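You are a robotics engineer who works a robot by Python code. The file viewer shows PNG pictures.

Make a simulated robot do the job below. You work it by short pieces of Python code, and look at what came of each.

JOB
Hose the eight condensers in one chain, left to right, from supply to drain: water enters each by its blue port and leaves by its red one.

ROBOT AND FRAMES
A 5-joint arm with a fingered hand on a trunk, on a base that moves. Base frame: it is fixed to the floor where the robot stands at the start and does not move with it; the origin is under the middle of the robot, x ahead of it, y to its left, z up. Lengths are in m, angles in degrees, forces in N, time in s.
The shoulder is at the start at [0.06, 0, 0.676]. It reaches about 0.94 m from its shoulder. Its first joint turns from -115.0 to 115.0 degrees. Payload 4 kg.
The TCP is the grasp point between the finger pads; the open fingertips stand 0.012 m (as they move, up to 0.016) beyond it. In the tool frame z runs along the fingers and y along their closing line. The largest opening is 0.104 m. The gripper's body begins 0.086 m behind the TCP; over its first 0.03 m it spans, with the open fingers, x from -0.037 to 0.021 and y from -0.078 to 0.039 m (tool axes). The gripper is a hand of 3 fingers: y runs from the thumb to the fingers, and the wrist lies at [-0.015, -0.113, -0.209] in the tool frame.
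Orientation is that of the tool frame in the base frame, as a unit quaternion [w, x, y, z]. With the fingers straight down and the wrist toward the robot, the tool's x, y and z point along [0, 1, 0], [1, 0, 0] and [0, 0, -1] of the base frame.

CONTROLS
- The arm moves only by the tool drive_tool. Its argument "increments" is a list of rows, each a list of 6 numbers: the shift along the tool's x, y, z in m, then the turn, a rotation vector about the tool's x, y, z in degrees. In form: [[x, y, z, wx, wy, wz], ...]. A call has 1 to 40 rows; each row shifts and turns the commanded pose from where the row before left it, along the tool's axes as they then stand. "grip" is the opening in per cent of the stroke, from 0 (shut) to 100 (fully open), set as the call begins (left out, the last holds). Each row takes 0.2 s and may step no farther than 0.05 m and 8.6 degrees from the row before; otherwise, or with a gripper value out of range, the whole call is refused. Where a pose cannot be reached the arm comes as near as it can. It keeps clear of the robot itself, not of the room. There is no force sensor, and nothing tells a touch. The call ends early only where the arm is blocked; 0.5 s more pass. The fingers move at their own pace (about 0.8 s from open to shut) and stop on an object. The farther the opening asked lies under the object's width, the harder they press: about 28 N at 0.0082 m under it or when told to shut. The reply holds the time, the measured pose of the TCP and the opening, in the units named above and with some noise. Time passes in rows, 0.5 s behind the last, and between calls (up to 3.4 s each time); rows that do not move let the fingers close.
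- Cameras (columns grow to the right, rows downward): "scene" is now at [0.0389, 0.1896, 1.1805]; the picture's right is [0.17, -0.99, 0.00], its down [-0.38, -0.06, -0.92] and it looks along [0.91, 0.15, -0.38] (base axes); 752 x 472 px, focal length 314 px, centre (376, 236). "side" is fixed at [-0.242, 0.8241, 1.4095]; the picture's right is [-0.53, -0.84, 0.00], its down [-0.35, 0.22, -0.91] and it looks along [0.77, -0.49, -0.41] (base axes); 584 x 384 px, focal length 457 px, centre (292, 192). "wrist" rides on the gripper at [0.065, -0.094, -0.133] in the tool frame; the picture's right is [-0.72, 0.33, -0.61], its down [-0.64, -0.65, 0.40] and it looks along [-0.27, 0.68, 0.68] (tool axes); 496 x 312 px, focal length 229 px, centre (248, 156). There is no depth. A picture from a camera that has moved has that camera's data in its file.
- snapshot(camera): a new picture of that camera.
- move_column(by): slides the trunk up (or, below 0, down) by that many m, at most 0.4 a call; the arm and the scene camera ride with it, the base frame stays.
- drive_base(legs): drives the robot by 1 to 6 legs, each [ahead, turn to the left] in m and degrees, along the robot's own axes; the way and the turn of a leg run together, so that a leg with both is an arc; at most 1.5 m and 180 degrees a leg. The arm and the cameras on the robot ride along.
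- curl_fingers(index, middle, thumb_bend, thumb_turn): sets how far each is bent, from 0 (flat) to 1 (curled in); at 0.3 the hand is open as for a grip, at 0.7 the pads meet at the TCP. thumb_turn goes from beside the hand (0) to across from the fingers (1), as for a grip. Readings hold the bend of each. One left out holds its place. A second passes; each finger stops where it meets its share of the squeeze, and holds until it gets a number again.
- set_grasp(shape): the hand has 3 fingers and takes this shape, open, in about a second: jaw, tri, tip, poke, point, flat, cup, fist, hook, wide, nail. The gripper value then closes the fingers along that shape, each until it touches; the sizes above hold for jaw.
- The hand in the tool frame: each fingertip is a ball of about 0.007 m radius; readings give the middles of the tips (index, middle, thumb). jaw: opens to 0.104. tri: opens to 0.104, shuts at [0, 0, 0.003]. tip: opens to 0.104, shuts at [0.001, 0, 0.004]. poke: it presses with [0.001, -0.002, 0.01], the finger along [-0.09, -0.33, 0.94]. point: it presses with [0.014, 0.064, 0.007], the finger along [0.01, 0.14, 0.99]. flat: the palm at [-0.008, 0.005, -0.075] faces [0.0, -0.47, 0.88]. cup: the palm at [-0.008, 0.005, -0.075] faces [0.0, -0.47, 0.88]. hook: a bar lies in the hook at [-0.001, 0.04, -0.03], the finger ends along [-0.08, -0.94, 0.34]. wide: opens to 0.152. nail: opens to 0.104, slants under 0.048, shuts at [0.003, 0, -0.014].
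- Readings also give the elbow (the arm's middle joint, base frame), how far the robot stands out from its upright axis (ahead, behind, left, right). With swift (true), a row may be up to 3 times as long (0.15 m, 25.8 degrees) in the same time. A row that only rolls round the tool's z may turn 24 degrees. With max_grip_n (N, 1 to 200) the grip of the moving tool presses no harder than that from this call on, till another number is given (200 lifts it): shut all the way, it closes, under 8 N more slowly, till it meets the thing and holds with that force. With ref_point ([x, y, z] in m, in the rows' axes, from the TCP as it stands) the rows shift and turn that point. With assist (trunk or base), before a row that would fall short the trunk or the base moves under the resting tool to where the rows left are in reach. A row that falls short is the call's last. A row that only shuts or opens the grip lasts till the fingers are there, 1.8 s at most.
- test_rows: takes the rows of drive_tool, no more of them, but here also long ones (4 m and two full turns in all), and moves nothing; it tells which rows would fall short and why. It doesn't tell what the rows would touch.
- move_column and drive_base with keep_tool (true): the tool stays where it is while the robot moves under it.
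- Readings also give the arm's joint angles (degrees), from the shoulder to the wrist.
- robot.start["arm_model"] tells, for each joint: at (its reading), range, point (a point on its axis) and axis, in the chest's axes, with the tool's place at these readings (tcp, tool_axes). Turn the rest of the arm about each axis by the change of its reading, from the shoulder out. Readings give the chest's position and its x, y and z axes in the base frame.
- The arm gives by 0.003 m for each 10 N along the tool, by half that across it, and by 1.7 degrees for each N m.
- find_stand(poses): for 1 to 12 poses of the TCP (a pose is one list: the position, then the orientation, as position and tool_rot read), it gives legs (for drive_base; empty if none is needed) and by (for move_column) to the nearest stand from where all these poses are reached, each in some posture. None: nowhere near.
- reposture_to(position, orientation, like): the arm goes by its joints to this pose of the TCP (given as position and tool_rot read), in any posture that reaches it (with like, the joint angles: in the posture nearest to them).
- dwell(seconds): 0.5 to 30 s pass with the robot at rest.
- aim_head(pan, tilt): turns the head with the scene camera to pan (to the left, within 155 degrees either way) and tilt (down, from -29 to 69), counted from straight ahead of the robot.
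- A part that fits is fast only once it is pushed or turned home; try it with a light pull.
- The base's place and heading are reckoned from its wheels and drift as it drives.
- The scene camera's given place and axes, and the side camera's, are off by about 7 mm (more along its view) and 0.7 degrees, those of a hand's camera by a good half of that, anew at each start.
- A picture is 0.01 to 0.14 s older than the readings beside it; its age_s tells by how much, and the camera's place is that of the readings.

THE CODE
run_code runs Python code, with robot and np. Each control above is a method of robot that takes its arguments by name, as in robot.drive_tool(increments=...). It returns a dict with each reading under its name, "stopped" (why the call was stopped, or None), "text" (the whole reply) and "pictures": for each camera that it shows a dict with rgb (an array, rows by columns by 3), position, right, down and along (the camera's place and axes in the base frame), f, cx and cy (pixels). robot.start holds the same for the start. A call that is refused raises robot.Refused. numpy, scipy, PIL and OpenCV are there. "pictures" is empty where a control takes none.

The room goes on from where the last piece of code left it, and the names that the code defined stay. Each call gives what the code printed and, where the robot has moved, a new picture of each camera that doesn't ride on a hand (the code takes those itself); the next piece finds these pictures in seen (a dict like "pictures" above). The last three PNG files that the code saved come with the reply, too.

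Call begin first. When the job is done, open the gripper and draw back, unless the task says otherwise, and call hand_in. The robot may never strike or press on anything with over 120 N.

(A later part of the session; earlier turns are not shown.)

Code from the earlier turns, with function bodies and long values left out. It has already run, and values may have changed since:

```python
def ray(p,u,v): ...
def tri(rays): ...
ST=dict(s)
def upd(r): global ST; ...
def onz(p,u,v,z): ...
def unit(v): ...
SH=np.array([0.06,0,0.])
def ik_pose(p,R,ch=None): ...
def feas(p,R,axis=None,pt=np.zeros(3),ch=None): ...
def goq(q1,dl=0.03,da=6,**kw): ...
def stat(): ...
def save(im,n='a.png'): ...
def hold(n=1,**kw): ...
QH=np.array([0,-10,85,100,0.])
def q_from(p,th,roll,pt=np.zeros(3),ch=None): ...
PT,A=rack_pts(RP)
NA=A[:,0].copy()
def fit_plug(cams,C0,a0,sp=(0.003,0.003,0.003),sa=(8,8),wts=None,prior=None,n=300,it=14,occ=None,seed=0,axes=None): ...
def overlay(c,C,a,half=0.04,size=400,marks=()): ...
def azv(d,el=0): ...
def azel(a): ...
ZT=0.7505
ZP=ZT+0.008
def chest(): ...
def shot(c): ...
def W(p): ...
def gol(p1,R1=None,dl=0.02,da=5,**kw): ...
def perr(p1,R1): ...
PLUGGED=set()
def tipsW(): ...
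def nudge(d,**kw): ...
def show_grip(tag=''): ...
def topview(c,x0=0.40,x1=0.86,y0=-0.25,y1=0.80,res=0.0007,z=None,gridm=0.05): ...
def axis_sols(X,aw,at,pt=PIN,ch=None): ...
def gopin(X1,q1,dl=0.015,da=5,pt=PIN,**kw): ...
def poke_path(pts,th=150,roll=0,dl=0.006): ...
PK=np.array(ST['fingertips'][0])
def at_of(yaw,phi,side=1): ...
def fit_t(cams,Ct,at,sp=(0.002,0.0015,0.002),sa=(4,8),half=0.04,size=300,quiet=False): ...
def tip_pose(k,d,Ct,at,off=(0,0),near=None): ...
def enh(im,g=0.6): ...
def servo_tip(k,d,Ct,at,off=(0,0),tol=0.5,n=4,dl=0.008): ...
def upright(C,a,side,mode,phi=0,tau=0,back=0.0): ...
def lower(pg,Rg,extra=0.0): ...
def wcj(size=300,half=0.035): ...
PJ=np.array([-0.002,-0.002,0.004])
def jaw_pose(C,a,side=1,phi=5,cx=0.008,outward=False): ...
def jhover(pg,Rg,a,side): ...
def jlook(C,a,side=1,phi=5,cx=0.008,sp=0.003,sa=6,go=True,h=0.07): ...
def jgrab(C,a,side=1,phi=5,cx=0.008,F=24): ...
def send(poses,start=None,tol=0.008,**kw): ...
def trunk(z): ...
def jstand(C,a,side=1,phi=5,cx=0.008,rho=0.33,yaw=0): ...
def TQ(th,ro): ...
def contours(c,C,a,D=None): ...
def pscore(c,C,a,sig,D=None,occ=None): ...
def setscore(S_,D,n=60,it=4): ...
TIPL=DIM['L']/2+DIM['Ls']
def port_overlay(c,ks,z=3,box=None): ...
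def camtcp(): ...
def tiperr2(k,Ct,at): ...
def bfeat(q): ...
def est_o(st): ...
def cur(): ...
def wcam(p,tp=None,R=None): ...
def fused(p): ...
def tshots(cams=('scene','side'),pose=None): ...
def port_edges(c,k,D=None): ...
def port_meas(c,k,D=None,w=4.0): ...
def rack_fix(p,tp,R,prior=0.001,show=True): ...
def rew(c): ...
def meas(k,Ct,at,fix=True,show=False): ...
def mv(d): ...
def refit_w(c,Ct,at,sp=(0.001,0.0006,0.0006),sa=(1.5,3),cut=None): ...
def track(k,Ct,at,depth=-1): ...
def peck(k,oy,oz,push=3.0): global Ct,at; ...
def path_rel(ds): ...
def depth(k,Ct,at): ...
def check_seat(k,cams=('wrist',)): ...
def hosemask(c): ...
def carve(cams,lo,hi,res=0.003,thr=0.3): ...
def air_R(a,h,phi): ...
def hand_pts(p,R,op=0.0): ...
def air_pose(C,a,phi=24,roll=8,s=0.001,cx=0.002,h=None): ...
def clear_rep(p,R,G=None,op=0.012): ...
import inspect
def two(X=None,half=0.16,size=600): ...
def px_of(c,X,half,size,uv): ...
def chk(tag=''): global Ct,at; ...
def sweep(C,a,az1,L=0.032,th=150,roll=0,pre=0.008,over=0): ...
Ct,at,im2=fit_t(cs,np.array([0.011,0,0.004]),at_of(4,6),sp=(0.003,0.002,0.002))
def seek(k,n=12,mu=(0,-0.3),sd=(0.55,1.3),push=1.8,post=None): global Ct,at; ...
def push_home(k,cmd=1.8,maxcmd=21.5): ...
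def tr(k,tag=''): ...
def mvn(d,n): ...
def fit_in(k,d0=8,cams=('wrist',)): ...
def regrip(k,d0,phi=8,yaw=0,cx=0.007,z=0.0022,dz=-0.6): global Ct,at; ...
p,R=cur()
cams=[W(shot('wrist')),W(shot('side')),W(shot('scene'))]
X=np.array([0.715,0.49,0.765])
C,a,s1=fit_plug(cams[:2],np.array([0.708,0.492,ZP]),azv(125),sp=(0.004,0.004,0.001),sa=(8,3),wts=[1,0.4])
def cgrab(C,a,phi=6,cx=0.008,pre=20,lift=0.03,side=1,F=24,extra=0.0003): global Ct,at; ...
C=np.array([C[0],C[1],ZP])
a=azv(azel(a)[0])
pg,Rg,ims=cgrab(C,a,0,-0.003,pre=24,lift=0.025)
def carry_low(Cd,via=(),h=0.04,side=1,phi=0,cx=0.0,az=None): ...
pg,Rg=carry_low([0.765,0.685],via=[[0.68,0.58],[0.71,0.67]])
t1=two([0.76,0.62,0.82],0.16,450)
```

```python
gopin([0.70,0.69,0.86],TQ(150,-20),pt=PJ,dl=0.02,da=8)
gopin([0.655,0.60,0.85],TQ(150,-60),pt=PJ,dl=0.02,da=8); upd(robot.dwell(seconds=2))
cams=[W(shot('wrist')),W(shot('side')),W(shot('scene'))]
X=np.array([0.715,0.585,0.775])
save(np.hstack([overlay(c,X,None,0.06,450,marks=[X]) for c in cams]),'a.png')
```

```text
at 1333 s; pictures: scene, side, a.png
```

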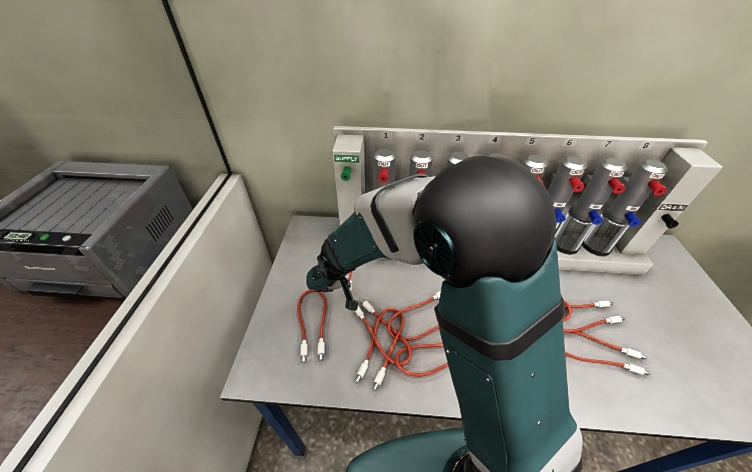

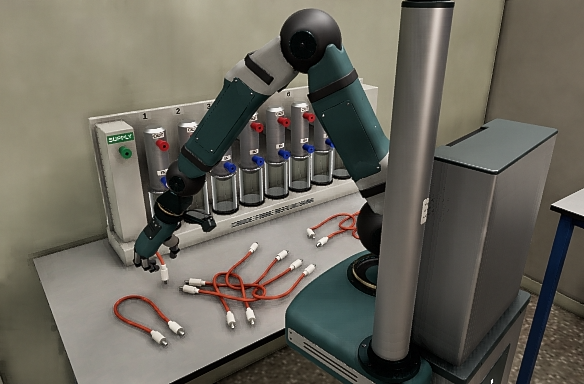

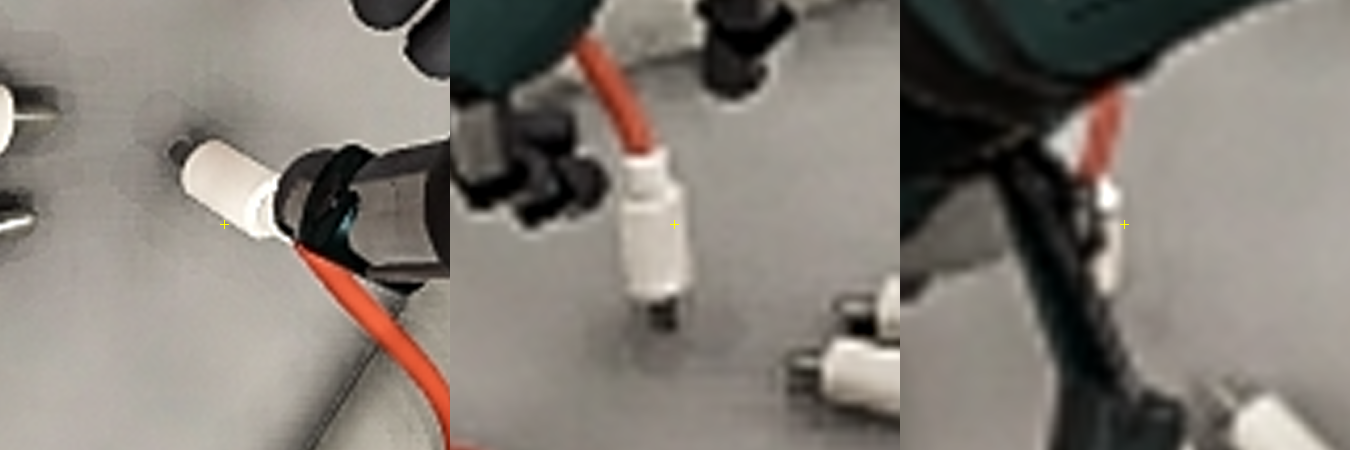

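```python
Xc,rs=tri([ray(c,*px_of(c,X,0.06,450,uv)) for c,uv in zip(cams[:2],[(228,186),(205,245)])]); print(Xc,rs)
best=None
for a0 in ([0,0,-1.],[-0.5,-0.1,-1]):
    r=fit_plug(cams[:2],Xc,unit(a0),sp=(0.003,0.003,0.003),sa=(12,12),wts=[1,0.5],axes=np.array([0,1.,0])); print(r)
    if best is None or r[2][0]+0.5*r[2][1]>best[2][0]+0.5*best[2][1]: best=r
C,a,sc_=best; print(azel(a),'tip z',(C+a*TIPL)[2]-ZT)
save(np.hstack([overlay(c,C,a,0.05,400) for c in cams]),'a.png')
for phi in (5,12,20):
  for yaw in (0,-12,12):
    at_=at_of(yaw,phi)
    for o in axis_sols(C,a,at_,np.array([0.009,0,0.004])):
        if o[3]>0: print(phi,yaw,o[2].round(0),clear_rep(o[0],o[1]),'cam',hand_pts(o[0],o[1])[66].round(3))
```

```text
[0.7072 0.5924 0.7754] [0.0007, 0.0007]
(array([0.7066, 0.593 , 0.78  ]), array([-0.1106, -0.02  , -0.9937]), [50.8, 36.7])
(array([0.7066, 0.593 , 0.78  ]), array([-0.1126, -0.0201, -0.9934]), [50.8, 36.6])
[-169.7  -83.5] tip z 0.0016612388173363746
5 0 [-24.  51. 134. -86. -84.] table -18 rack 114 cam [0.555 0.487 0.751]
5 -12 [-23.  56. 133. -96. -74.] table -38 rack 113 cam [0.552 0.499 0.73 ]
5 12 [-25.  47. 135. -75. -94.] table 4 rack 115 cam [0.56  0.476 0.773]
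12 0 [-24.  47. 135. -76. -80.] table 1 rack 111 cam [0.55 0.49 0.77]
12 -12 [-23.  51. 134. -88. -70.] table -20 rack 111 cam [0.546 0.501 0.749]
12 12 [-24.  43. 135. -65. -89.] table 20 rack 112 cam [0.557 0.48  0.791]
20 0 [-24.  42. 135. -65. -75.] table 23 rack 108 cam [0.547 0.495 0.792]
20 -12 [-23.  46. 135. -77. -65.] table 2 rack 107 cam [0.542 0.505 0.771]
20 12 [-24.  38. 134. -53. -84.] table 20 rack 110 cam [0.556 0.487 0.813]
at 1333 s; pictures: a.png
```

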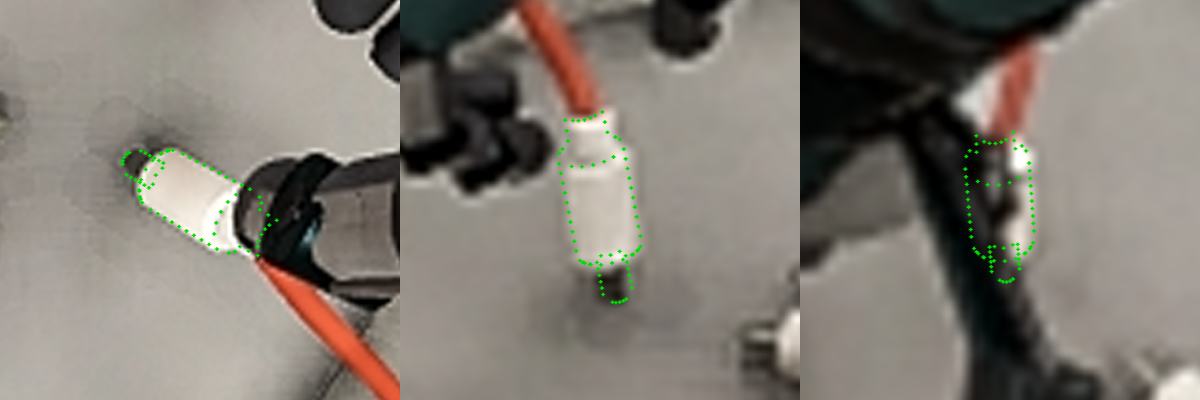

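```python
def apose(C,a,phi,yaw,cx=0.008,z0=0.001,side=1):
    at_=at_of(yaw,phi,side); pt=np.array([0,-0.0005,z0])+at_*cx
    so=[o for o in axis_sols(C,a,at_,pt) if o[3]>0]
    return max(so,key=lambda o:o[3])
pg,Rg,qg,m=apose(C,a,18,12); print(qg,m,clear_rep(pg,Rg),hand_pts(pg,Rg)[66])
pp,Rp=feas(pg-Rg[:,2]*0.03+[0,0,0.003],Rg); qp=ik_pose(pp,Rp)[0]; print(qp,clear_rep(pp,Rp))
hold(1,grip=28)
gopin(pp+Rp@PJ+[0,0,0.04],qp,pt=PJ,dl=0.015,da=7); gol(pp,Rp,dl=0.01); hold(2)
cams=[W(shot('wrist')),W(shot('side')),W(shot('scene'))]
C1,a1,sc_=fit_plug(cams[:1],C,a,sp=(0.001,0.001,0.001),sa=(3,3),axes=np.array([0,1.,0])); print(C1,a1,sc_)
save(np.hstack([overlay(c,C1,a1,0.06,400,marks=tipsW()) for c in cams]),'a.png')
```

```text
[-24.0188  39.5565 134.0231 -56.3485 -85.7649] 12.976872788216554 table 18 rack 110 [0.5558 0.4838 0.8059]
[-26.118   35.5112 138.6783 -56.8779 -84.8038] table 34 rack 138
[0.7075 0.5922 0.7795] [-0.0947  0.003  -0.9955] [45.9]
at 1337 s; pictures: scene, side, a.png
```

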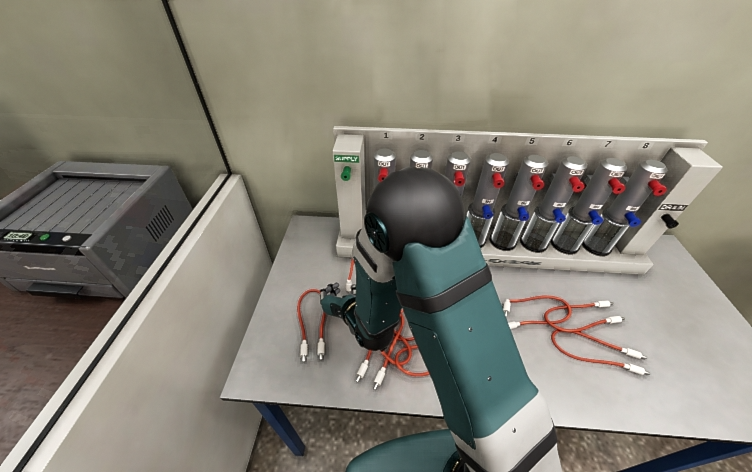

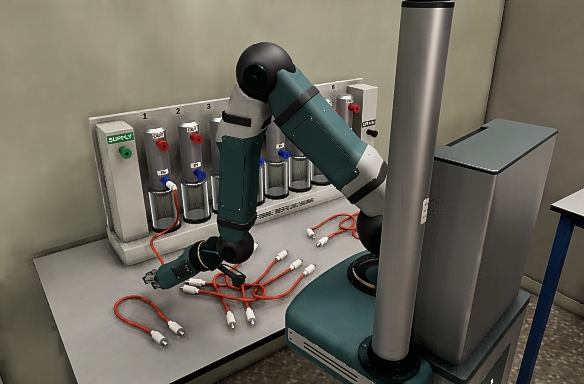

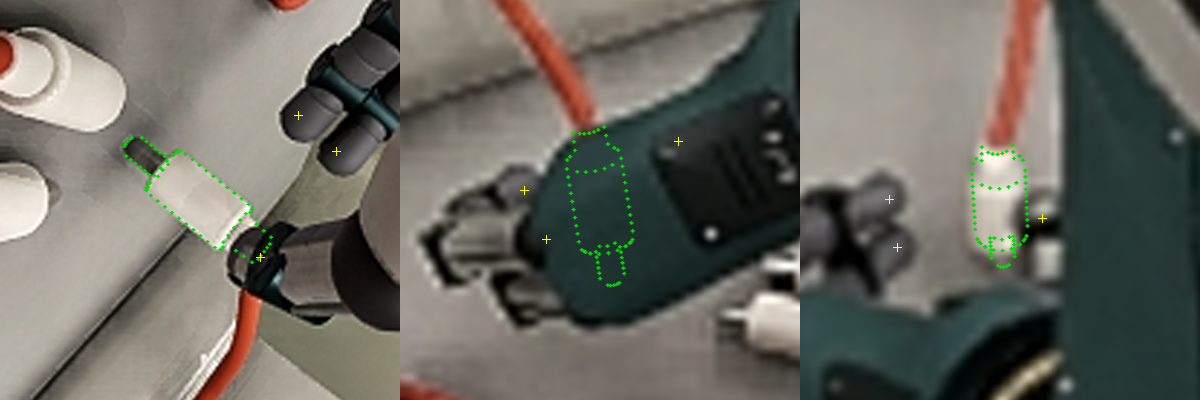

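```python
C=(C+C1)/2; a=unit(a+a1)
pg,Rg,qg,m=apose(C,a,18,12,0.008,0.0022)
gol(pg,Rg,dl=0.008); hold(1); e=perr(pg,Rg)[0]; print(e)
if np.abs(e).max()>0.7: nudge(-e/1000*0.8); print(perr(pg,Rg)[0])
tp,R=cur(); Ct=R.T@(C-tp); at=R.T@a; ims=[chk('open')]
hold(1,grip=20,max_grip_n=24); ims.append(chk('pre'))
upd(robot.curl_fingers(index=0.72,middle=0.74,thumb_bend=0.72)); show_grip('curl'); ims.append(chk('curl'))
gol(cur()[0]+[0,0,0.02],dl=0.007); hold(1); show_grip('up'); ims.append(chk('up'))
save(np.hstack(ims),'a.png')
```

```text
[-0.2578  0.1813  1.2375]
[-0.0187  0.4071  0.4072]
open C [ 8.5 -0.6  6.1] yaw,phi [12.  18.3] tip [34.5  5.3 14.7] 37.4 gap 0.0305 [0.59, 0.59, 0.58, 1.0]
pre C [ 8.  -0.6  5.7] yaw,phi [12.5 15.9] tip [34.4  5.4 13.2] 19.2 gap 0.0185 [0.66, 0.65, 0.63, 1.0]
curl gap 0.0114 [[8.0, 10.8, 3.9], [-12.7, 2.4, -0.7], [4.3, -14.5, 4.8]] [0.67, 0.72, 0.7, 1.0]
curl C [ 7.5 -0.1  5.1] yaw,phi [11.  16.6] tip [33.8  5.3 13. ] 11.6 gap 0.0114 [0.67, 0.72, 0.7, 1.0]
up gap 0.0118 [[8.0, 10.8, 3.9], [-11.6, 2.4, -0.7], [5.7, -15.7, 5.5]] [0.67, 0.73, 0.7, 0.99]
up C [ 8.7 -0.8  6.2] yaw,phi [11.3 17.1] tip [35.   4.7 14.3] 10.0 gap 0.0118 [0.67, 0.73, 0.7, 0.99]
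at 1344 s; pictures: scene, side, a.png
```

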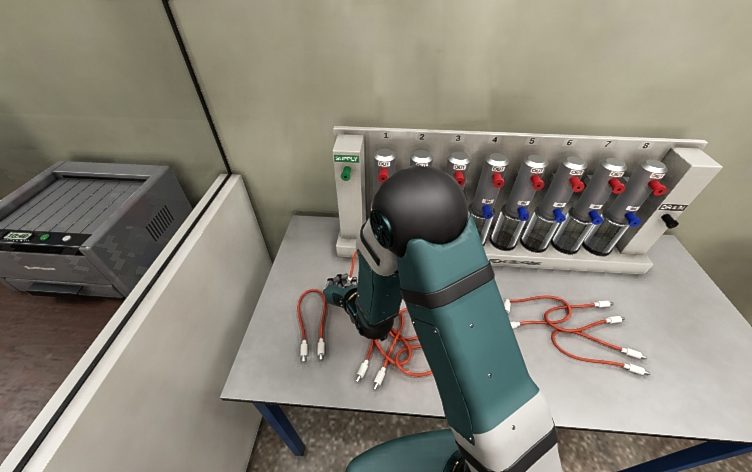

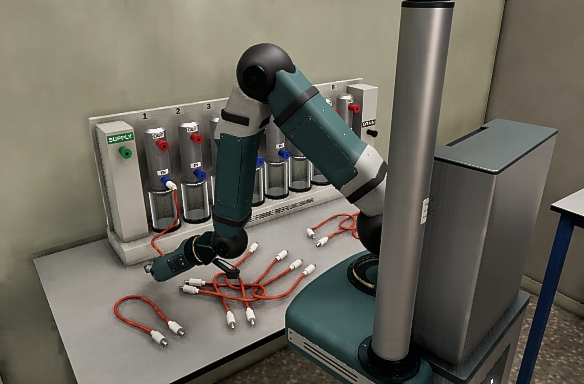

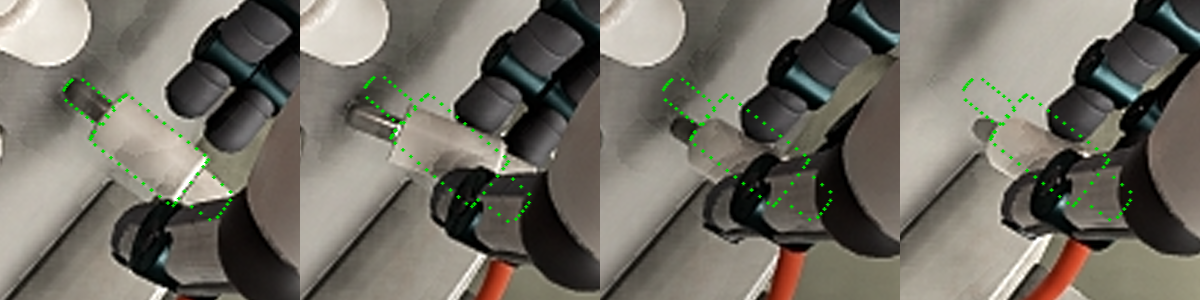

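```python
gopin([0.70,0.60,0.86],TQ(140,-60),pt=PJ,dl=0.012,da=5); show_grip()
gopin([0.69,0.62,0.90],TQ(150,10),pt=PJ,dl=0.012,da=6); show_grip()
cs=tshots(); res=[]
for ph,yw in ((35,0),(55,10)):
    res.append(fit_t(cs,np.array([0.004,-0.002,0.008]),at_of(yw,ph),sp=(0.003,0.003,0.003),sa=(8,8)))
save(np.vstack([np.hstack(r[2]) for r in res]),'a.png'); save(two([0.74,0.58,0.88],0.16,450),'b.png')
```

```text
gap 0.0077 [[8.0, 10.8, 3.9], [-9.5, 2.4, 0.3], [2.8, -12.3, 5.7]] [0.67, 0.72, 0.7, 1.0]
 gap 0.0 [[8.1, 6.7, 4.1], [-11.0, -0.8, -4.1], [2.6, -5.6, 4.7]] [0.7, 0.74, 0.7, 1.0]
in hand C [-7.7 -1.7  7.1] yaw,phi [ 4.9 52.2] tip [ 9.4  0.7 29.2] [23.0, 1.6, 8.0]
in hand C [-0.  -3.5  9.1] yaw,phi [37.9 78.3] tip [ 4.4 13.7 30.7] [23.5, -1.5, 17.2]
at 1354 s; pictures: scene, side, a.png, b.png
```

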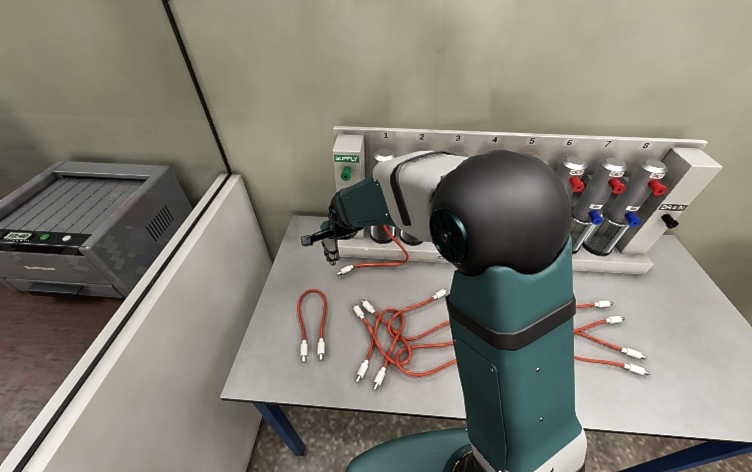

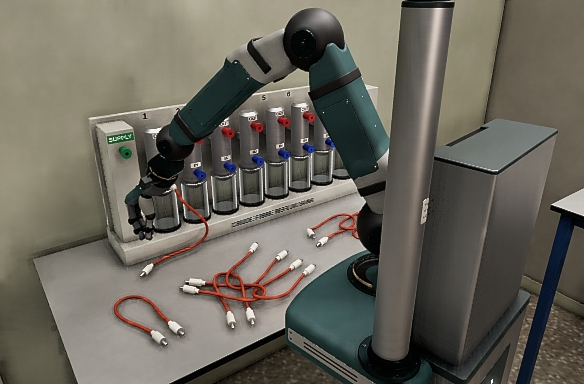

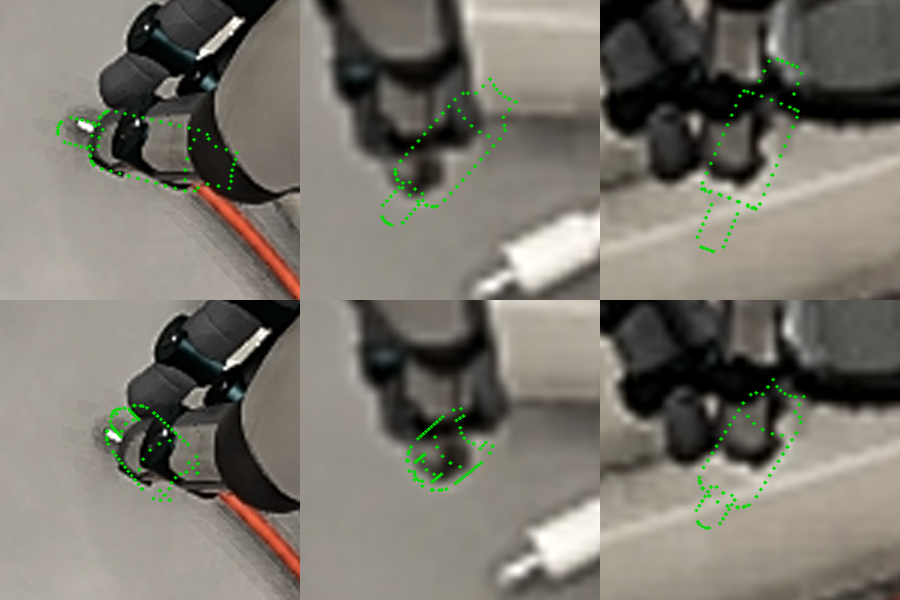

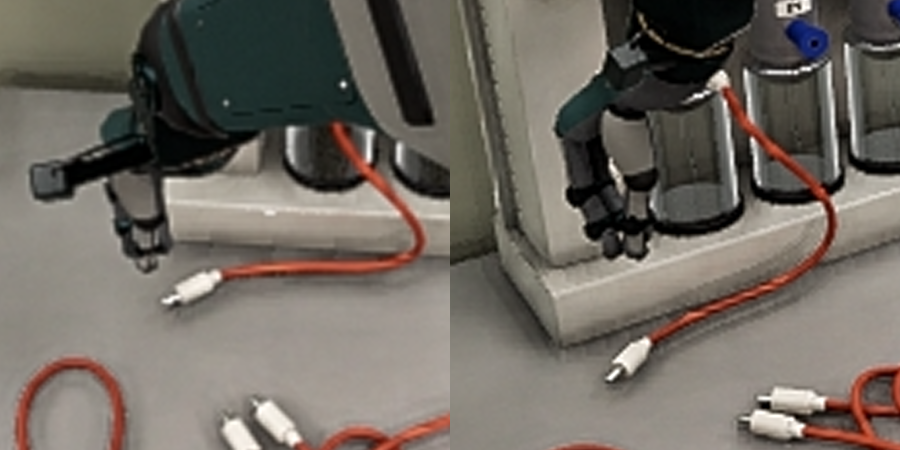

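```python
hold(1,grip=25)
cD=W(shot('side')); cS=W(shot('scene'))
C0=onz(cD,147,271,ZP) if len(inspect.signature(onz).parameters)>=3 else None; print(C0)
C,a,s1=fit_plug([cD,cS],C0,azv(125),sp=(0.005,0.005,0.001),sa=(10,3)); print(C,azel(a),s1)
C=np.array([C[0],C[1],ZP]); a=azv(azel(a)[0])
d,pg,Rg,qg=jaw_pose(C,a,1,5,0.008); print(d,qg,clear_rep(pg,Rg))
ph,Rh=feas(jhover(pg,Rg,a,1),Rg); gopin(ph+Rh@PJ+[0,0,0.02],ik_pose(ph,Rh)[0],pt=PJ,dl=0.015,da=6)
C,a,im,s=jlook(C,a,1,5,0.008,go=False); save(im,'a.png')
```

```text
[0.7729 0.6189 0.7585]
[0.7769 0.6185 0.76  ] [135.7   3.4] [65.5, 65.3]
-22.106470681081394 [-15.7368  42.49   105.3088  -6.3319   8.0491] table -1 rack -8
refit [0.7767 0.6192 0.7585] [133.    0.4] [70.8]
at 1359 s; pictures: scene, side, a.png
```

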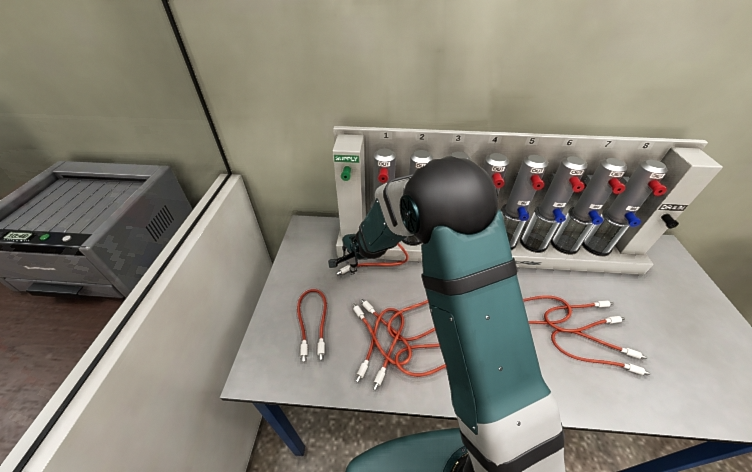

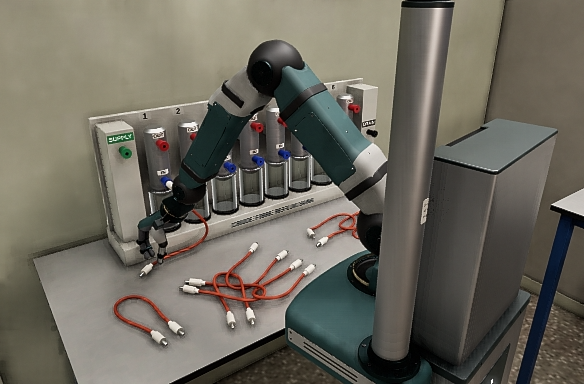

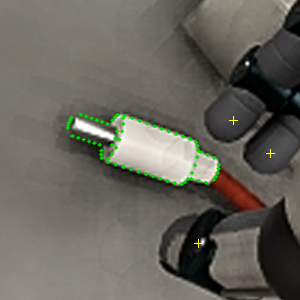

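```python
def push(pts,th=145,roll=0,z=0.0085,dl=0.005):
    pts=[np.array([p[0],p[1],ZT+z]) for p in pts]
    back=unit(pts[-2]-pts[-1])*0.004
    P=[pts[0]+[0,0,0.03]]+pts+[pts[-1]+back,pts[-1]+back+[0,0,0.035]]
    q,x=q_from(P[0]+[0,0,0.02],th,roll,PK)
    upd(robot.set_grasp(shape='poke')); gopin(P[0]+[0,0,0.02],q,pt=PK,dl=0.02,da=8)
    poke_path(P,th,roll,dl)
    upd(robot.set_grasp(shape='jaw')); hold(1,grip=25)
n_=azv(azel(a)[0]-90); P0=C-a*0.008+n_*0.021; print(P0)
gol(cur()[0]+[-0.01,0,0.02])
push([P0,P0+azv(200)*0.026],th=140)
C,a,im,s=jlook(C+[-0.013,-0.004,0],azv(112),1,5,0.008,sp=0.006,sa=14,go=False); save(im,'a.png')
d,pg,Rg,qg=jaw_pose(C,a,1,5,0.008); print(d,qg,clear_rep(pg,Rg))
```

```text
[0.7975 0.6277 0.7585]
refit [0.7638 0.6104 0.7585] [120.3   0.1] [73.0]
-7.079806120640071 [-15.3625  40.7373 108.9793  -8.2525   8.0479] table -1 rack 7
at 1372 s; pictures: scene, side, a.png
```

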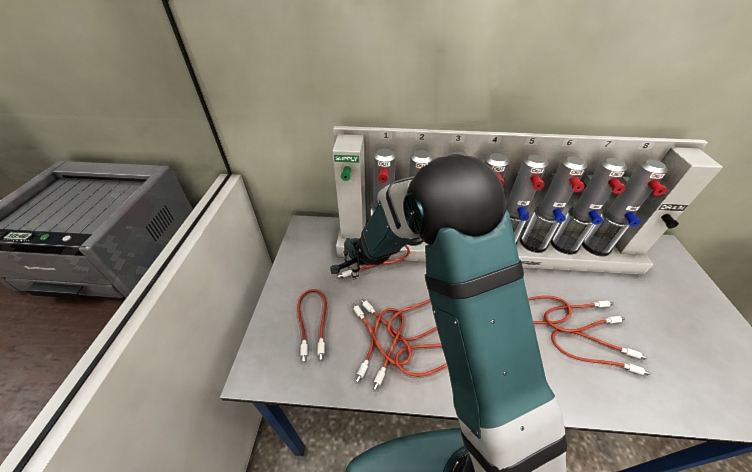

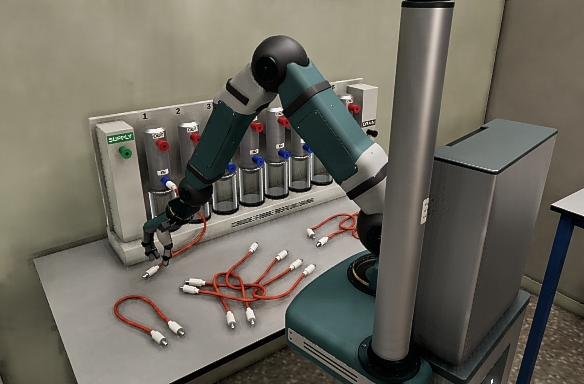

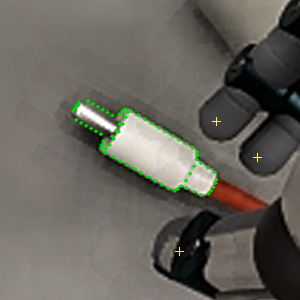

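```python
pg,Rg,ims=cgrab(C,a,3,0.008,pre=22,lift=0.03,extra=0.0006)
gopin(cur()[0]+[-0.03,0,0.03],TQ(155,35),pt=PJ,dl=0.01,da=5)
cs=tshots(); Ct,at,im2=fit_t(cs,Ct,at,sp=(0.003,0.002,0.002)); show_grip()
save(np.hstack(ims+im2),'a.png')
```

```text
yaw off -4.4 [-16.  41. 108.  -7.   5.]
down [-0.4272  0.0306 -0.1528] tips [7.854  6.4388 8.0437]
curl gap 0.009 [[7.7, 6.9, 0.3], [-6.7, 5.8, -1.1], [3.5, -17.1, 3.7]] [0.72, 0.72, 0.65, 1.0]
up gap 0.0089 [[7.2, 6.8, 0.0], [-6.7, 5.8, -1.1], [3.6, -15.8, 2.9]] [0.71, 0.72, 0.64, 1.0]
grab C [10.9 -3.1  6.7] yaw,phi [-2.7  3.1] tip [38.9 -4.4  8.2] 48.3 gap 0.0089 [0.71, 0.72, 0.64, 1.0]
in hand C [11.8 -5.1  4.1] yaw,phi [-0.8  4.8] tip [39.8 -5.5  6.4] [41.3, 38.8, 46.3]
 gap 0.0089 [[7.2, 6.8, 0.0], [-7.0, 6.4, -0.9], [3.6, -15.8, 2.9]] [0.71, 0.72, 0.64, 1.0]
at 1381 s; pictures: scene, side, a.png
```

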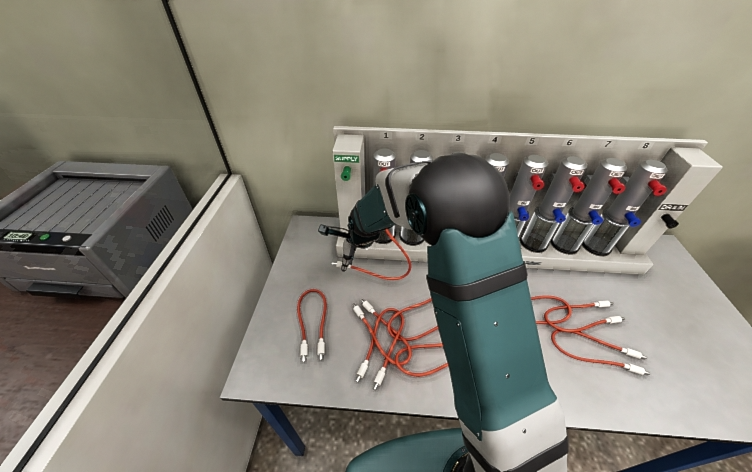

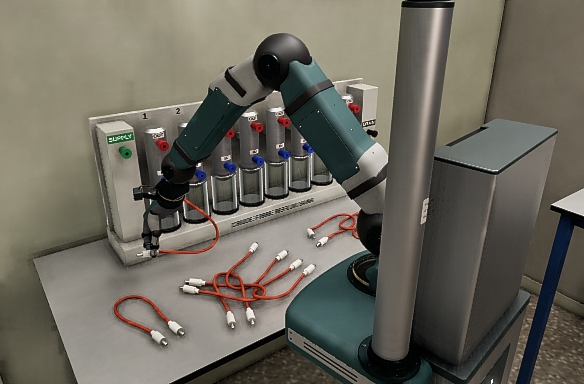

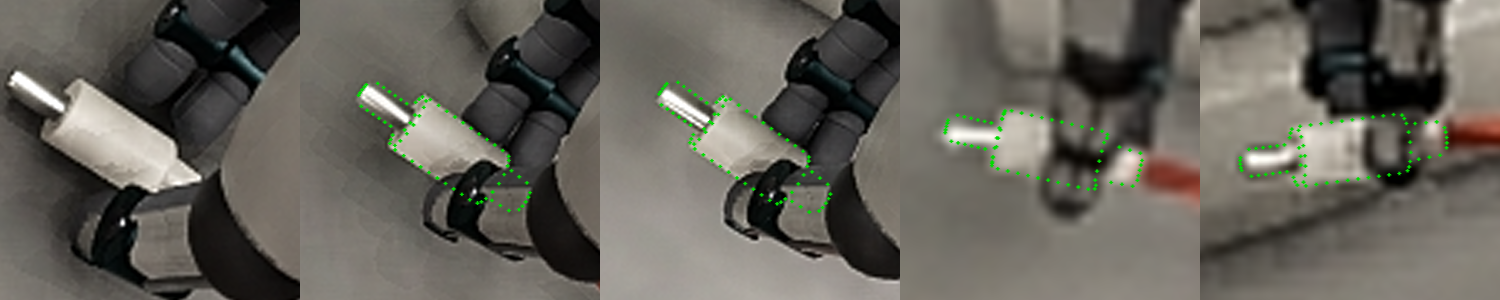

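```python
o=tip_pose('S',0.05,Ct,at); print(o[2].round(0),o[3])
gopin([0.70,0.62,0.95],TQ(160,70),pt=PJ,dl=0.015,da=6); ims=[chk('mid')]
gopin(o[0]+o[1]@PJ,o[2],pt=PJ,dl=0.015,da=6); ims.append(chk('pre')); show_grip()
cs=tshots(); C3,a3,im2=fit_t(cs,Ct,at,sp=(0.001,0.001,0.001),sa=(2,3))
save(np.hstack(ims+im2),'a.png')
if ST['finger_gap']>0.004:
    servo_tip('S',0.008,Ct,at,n=0); hold(1)
    ok,ims,post=seek('S',8,mu=(0,-1.0)); print(ok)
    save(np.hstack(ims[-5:]),'b.png')
```

```text
[-16.  21.  82.  73. 121.] 37.217971153915265
mid C [11.3 -5.1  4.1] yaw,phi [-0.9  6.6] tip [39.2 -5.6  7.3] 39.5 gap 0.0088 [0.71, 0.72, 0.64, 1.0]
pre C [11.5 -5.3  3.9] yaw,phi [-2.5  5.5] tip [39.4 -6.5  6.6] 51.0 gap 0.0088 [0.71, 0.72, 0.64, 1.0]
 gap 0.0088 [[7.2, 6.8, 0.0], [-7.0, 6.4, -0.9], [3.6, -15.8, 2.9]] [0.71, 0.72, 0.64, 1.0]
in hand C [11.4 -4.7  4.3] yaw,phi [-1.4  4.8] tip [39.4 -5.4  6.6] [43.4, 27.0, 38.2]
peck (np.float64(0.0), np.float64(-1.0)) from [-2.6 -0.1 -1.1] rigid [ 1.2 -0.1 -1. ] seen [ 1.1 -0.3 -0.7] [-1.5  1.8] 40.5 0.0088
True
at 1391 s; pictures: scene, side, a.png, b.png
```

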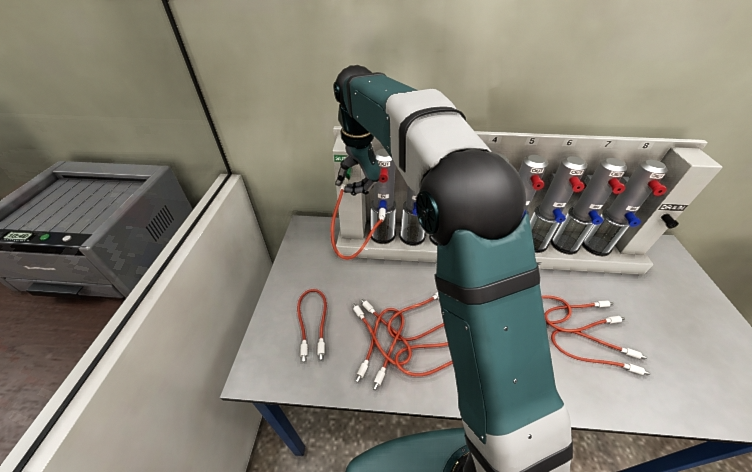

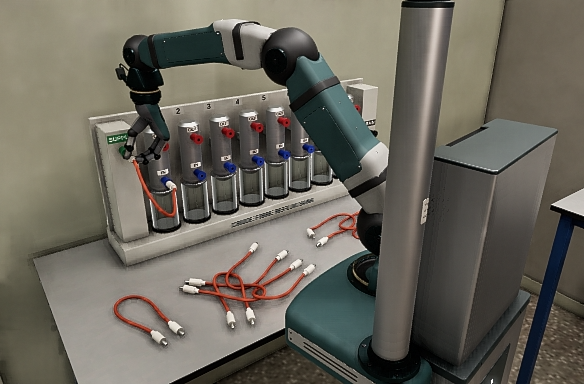

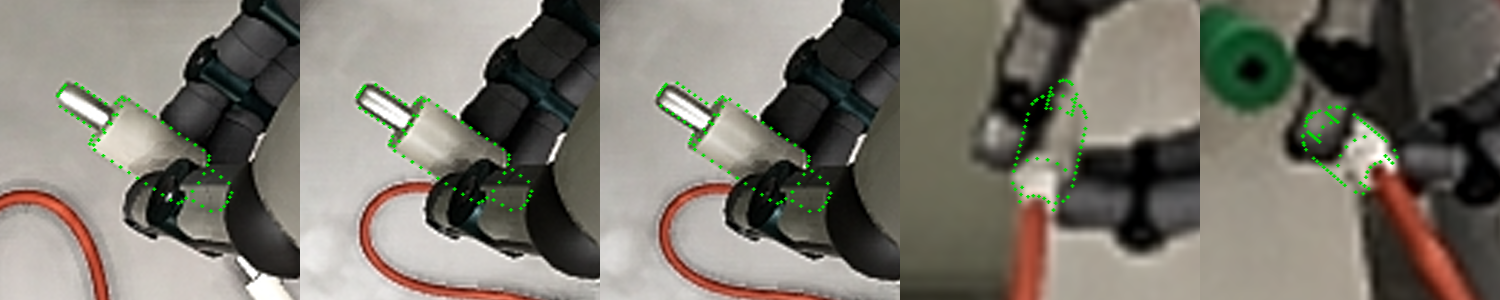

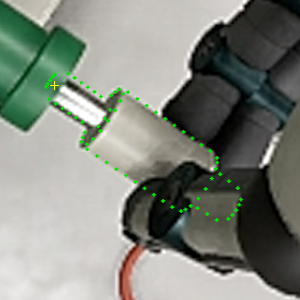

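```python
def push_in(k,cmd=1.8,maxlag=6.5,lift=None):
    global ims
    ims=[]; lifted=lift is not None and lift==0
    e,e2=tr(k,'start') if lift is None else (np.array([cmd,0,0]),None)
    while cmd<23:
        st=2.5 if cmd<7 else 2.0; dz=0
        if not lifted and cmd>3.5: dz=float(np.clip(-e[2],0,3)); lifted=True
        mvn([st,0,dz],2); cmd+=st
        e,e2=tr(k,'cmd %.1f'%cmd)
        if ST['finger_gap']<0.003 or cmd-e[0]>maxlag or (e[0]>13.3 and cmd-e[0]>5): break
    return cmd,e,e2
def finish(k,cmd,e):
    mvn([-(cmd-e[0]),0,0],3); e1,_=tr(k,'relaxed')
    mvn([-2.5,0,0],2); e2,_=tr(k,'pull')
    mvn([3.5,0,0],2)
    return let_go(k,14)
def let_go(k,d):
    hold(2,grip=30); hold(1); mvn([-12,-6,12],3); mvn([-10,-6,8],2); hold(1)
    Cw,aw,im=fit_in(k,d,('wrist',)); dep=(Cw+aw*TIPL-PT[k])@NA*1000
    return dep,im
cmd,e,e2=push_in('S'); show_grip(); save(np.hstack(ims[-5:]),'a.png')
```

```text
start rigid [ 1.2 -0.1 -1.1] seen [ 1.1 -0.3 -0.7] [-1.4  1.8] 40.5 0.0088
cmd 4.3 rigid [ 3.7 -0.2 -1.3] seen [ 3.5 -0.8 -0.2] [-2.2  2.8] 39.8 0.0088
cmd 6.8 rigid [ 6.6 -0.3  0.1] seen [6.7 0.2 0.6] [-0.5  2. ] 43.7 0.0088
cmd 9.3 rigid [ 7.3 -0.2  0. ] seen [ 7.1 -0.3  0.6] [-1.2  1.9] 42.9 0.0088
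cmd 11.3 rigid [ 8.2 -0.5 -0.1] seen [ 7.9 -0.4  0.5] [-0.9  1.9] 39.7 0.0088
cmd 13.3 rigid [ 9.3 -0.2  0.1] seen [ 8.5 -0.4  1. ] [-1.2  2.3] 40.2 0.0087
cmd 15.3 rigid [10.3 -0.8  0.1] seen [10.4 -0.3 -0.3] [-0.2  0.4] 27.8 0.0087
cmd 17.3 rigid [12.4 -1.  -0.3] seen [12.5 -0.7 -0.3] [-0.8  1. ] 24.1 0.0087
cmd 19.3 rigid [14.6 -0.5  0. ] seen [14.6 -0.7  0. ] [-1.2  0.9] 20.3 0.0087
cmd 21.3 rigid [14.6 -0.6  0.1] seen [14.7 -0.7 -0. ] [-1.3  0.7] 19.5 0.0087
 gap 0.0087 [[7.1, 7.7, 0.3], [-8.0, 4.9, -1.1], [1.0, -15.8, 3.5]] [0.71, 0.71, 0.64, 1.0]
at 1397 s; pictures: scene, side, a.png
```

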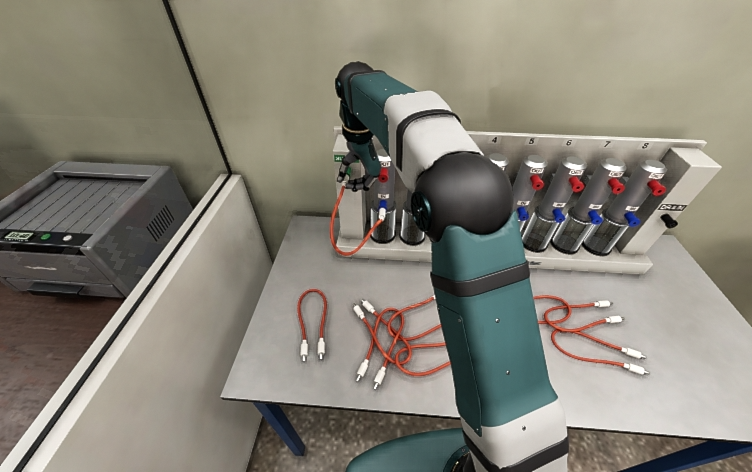

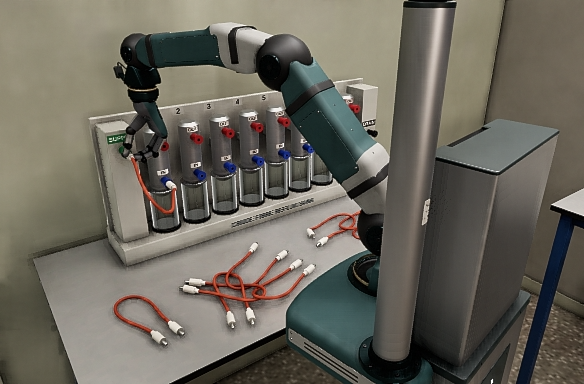

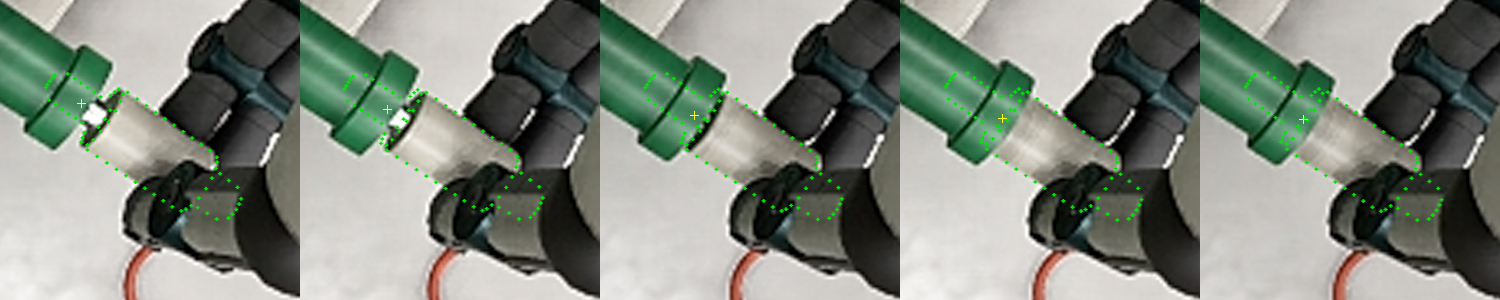

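```python
dep,im=finish('S',cmd,e); PLUGGED.add('S'); save(im,'a.png')
p,R=cur(); gopin(p+[-0.05,-0.05,0.04],TQ(165,80),pt=PJ,dl=0.02,da=8)
goq(QH+[60,0,0,0,0],dl=0.04,da=8)
cS=W(shot('scene')); save(topview(cS,0.40,0.86,-0.05,0.8),'b.png'); stat()
```

```text
relaxed rigid [14.7 -0.9  0.4] seen [13.6 -0.7 -0. ] [-1.1  0. ] 25.2 0.0087
pull rigid [14.  -0.8  0.2] seen [14.  -0.6 -0.1] [-1.1  0.8] 19.6 0.0087
S tip [14.5  0.1 -0.3] ang [ 0.9 -0.5] [22.3]
t 1408.5 p [0.4964 0.0952 1.2482] q [59.8 -8.9 84.7 99.9 -0.1] gap 0.0328 chest [0.2093, 0.283, 1.021] base [0.2051, 0.2822, 16.3]
at 1409 s; pictures: scene, side, a.png, b.png
```

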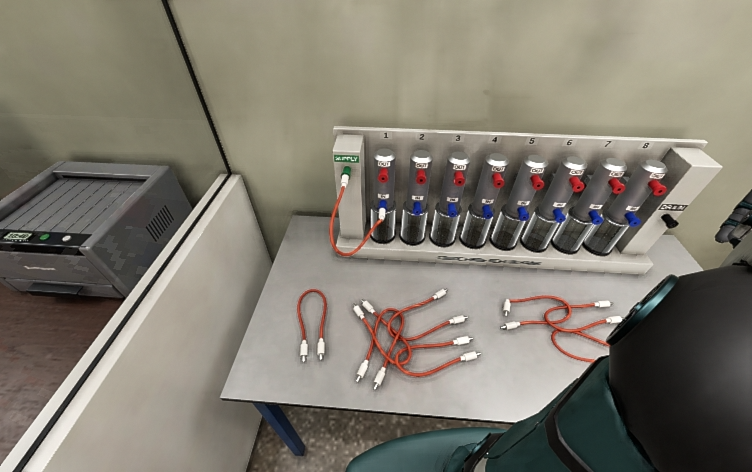

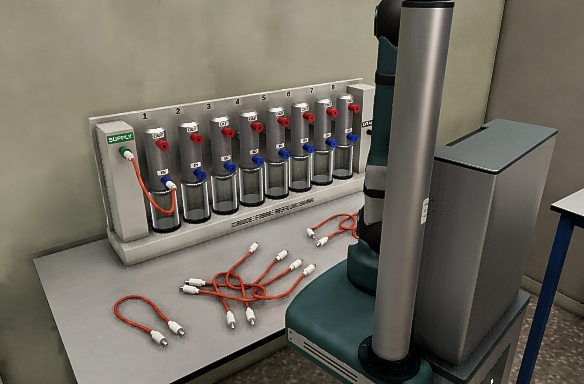

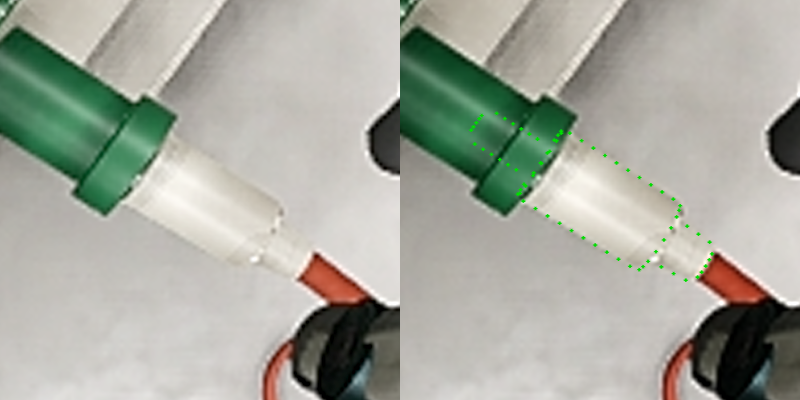

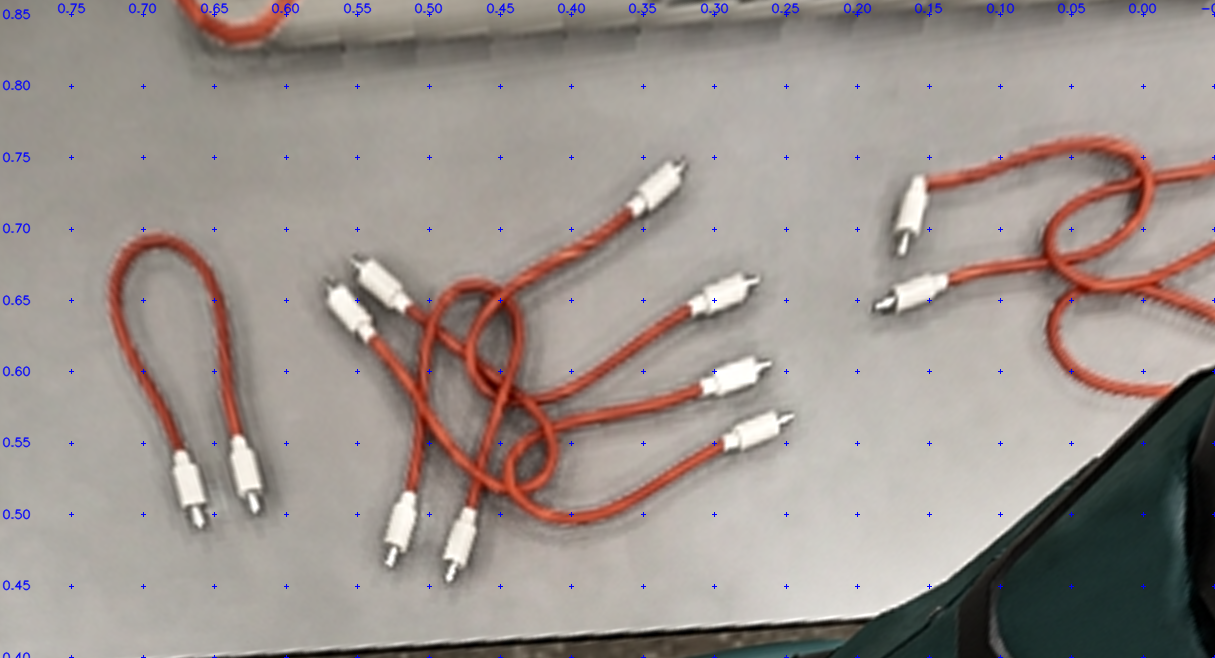

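```python
cD=W(shot('side'))
G=carve([cS,cD],[0.62,0.48,0.80],[0.80,0.68,1.06]); print(len(G),G.min(0),G.max(0), G[np.argmin(G[:,0])],G[np.argmin(G[:,2])])
goq(QH+[20,0,0,0,0],dl=0.04,da=8)
gopin([0.62,0.34,0.84],TQ(165,0),pt=PJ,dl=0.03,da=8); hold(1)
cw=W(shot('wrist'))
save(enh(topview(cw,0.46,0.72,0.33,0.60,res=0.0003,z=ZT+0.006),0.8),'a.png'); save(cw['rgb'],'b.png')
```

```text
3305 [0.62  0.516 0.887] [0.8   0.618 1.055] [0.62  0.573 1.004] [0.797 0.546 0.887]
at 1415 s; pictures: scene, side, a.png, b.png
```

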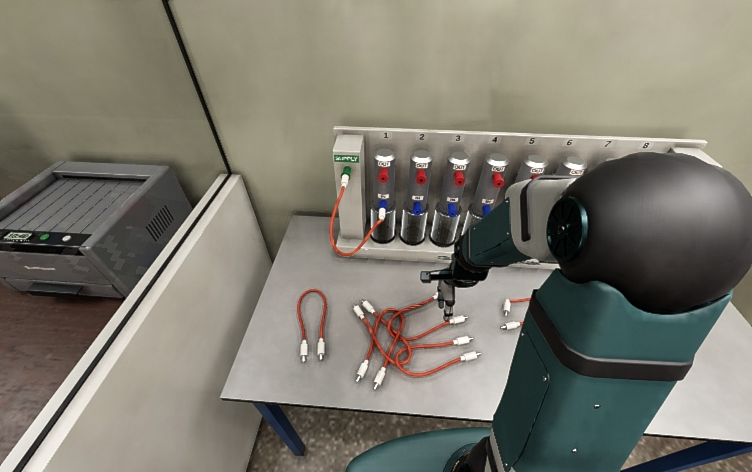

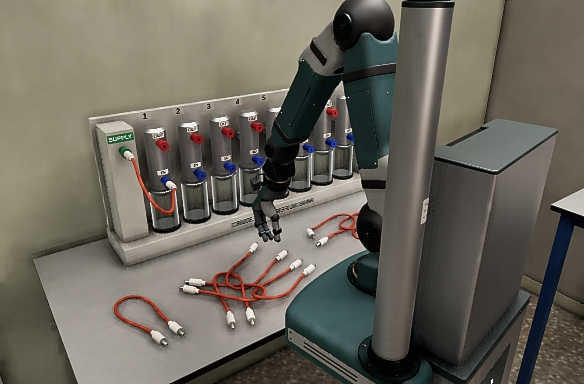

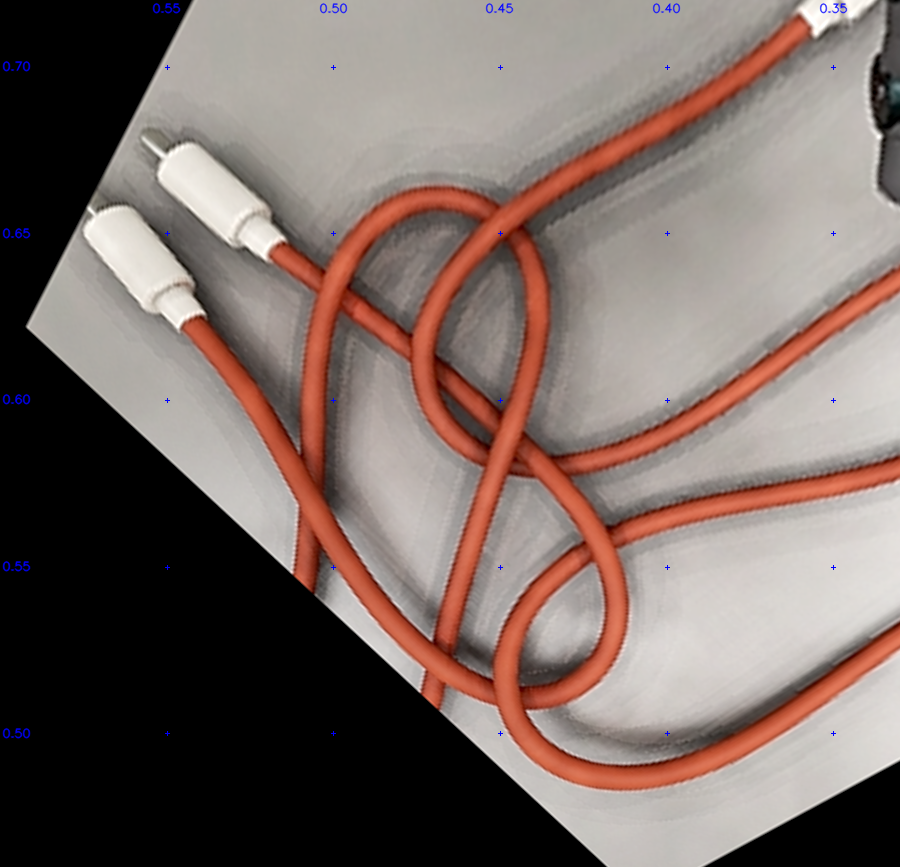

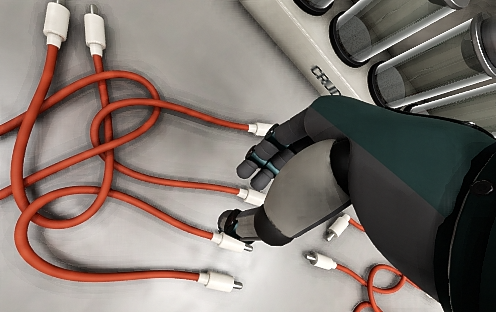

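```python
def shoulder(): return chest()[0]+chest()[1]@SH
def radial(X): sh=shoulder(); return np.degrees(np.arctan2(X[1]-sh[1],X[0]-sh[0]))
def flat(C,a): return np.array([C[0],C[1],ZP]),azv(azel(a)[0])
def want_az(C,phi=6,side=1):
    a0=azv(radial(C)+82*side); d,pg,Rg,qg=jaw_pose(C,a0,side,phi,0.008); return azel(a0)[0]+d,qg
def find(C0,az0,cams,sp=0.005,sa=10):
    C,a,s=fit_plug(cams,np.array([C0[0],C0[1],ZP]),azv(az0),sp=(sp,sp,0.001),sa=(sa,3),wts=[1 if c.get('cam')=='wrist' else 0.5 for c in cams]); print('plug',C.round(4),azel(a),s); return C,a
C,a=flat(*find([0.525,0.667],188,[cS,cD]))
print(want_az(np.array([0.531,0.687,ZP])))
gopin([0.55,0.61,0.83],TQ(150,0),pt=PJ,dl=0.03,da=8); hold(1); cw=W(shot('wrist'))
C,a=flat(*find(C,azel(a)[0],[cw],0.003,5)); save(overlay(cw,C,a,0.08,400),'a.png')
```

```text
plug [0.5204 0.6678 0.7589] [-165.5    2.2] [59.7, 56.6]
(np.float64(135.24741076121765), array([-38.6155,  30.3165, 133.1262, -22.3464,   9.5882]))
plug [0.5214 0.6681 0.7567] [-164.5    1.6] [64.9]
at 1418 s; pictures: scene, side, a.png
```

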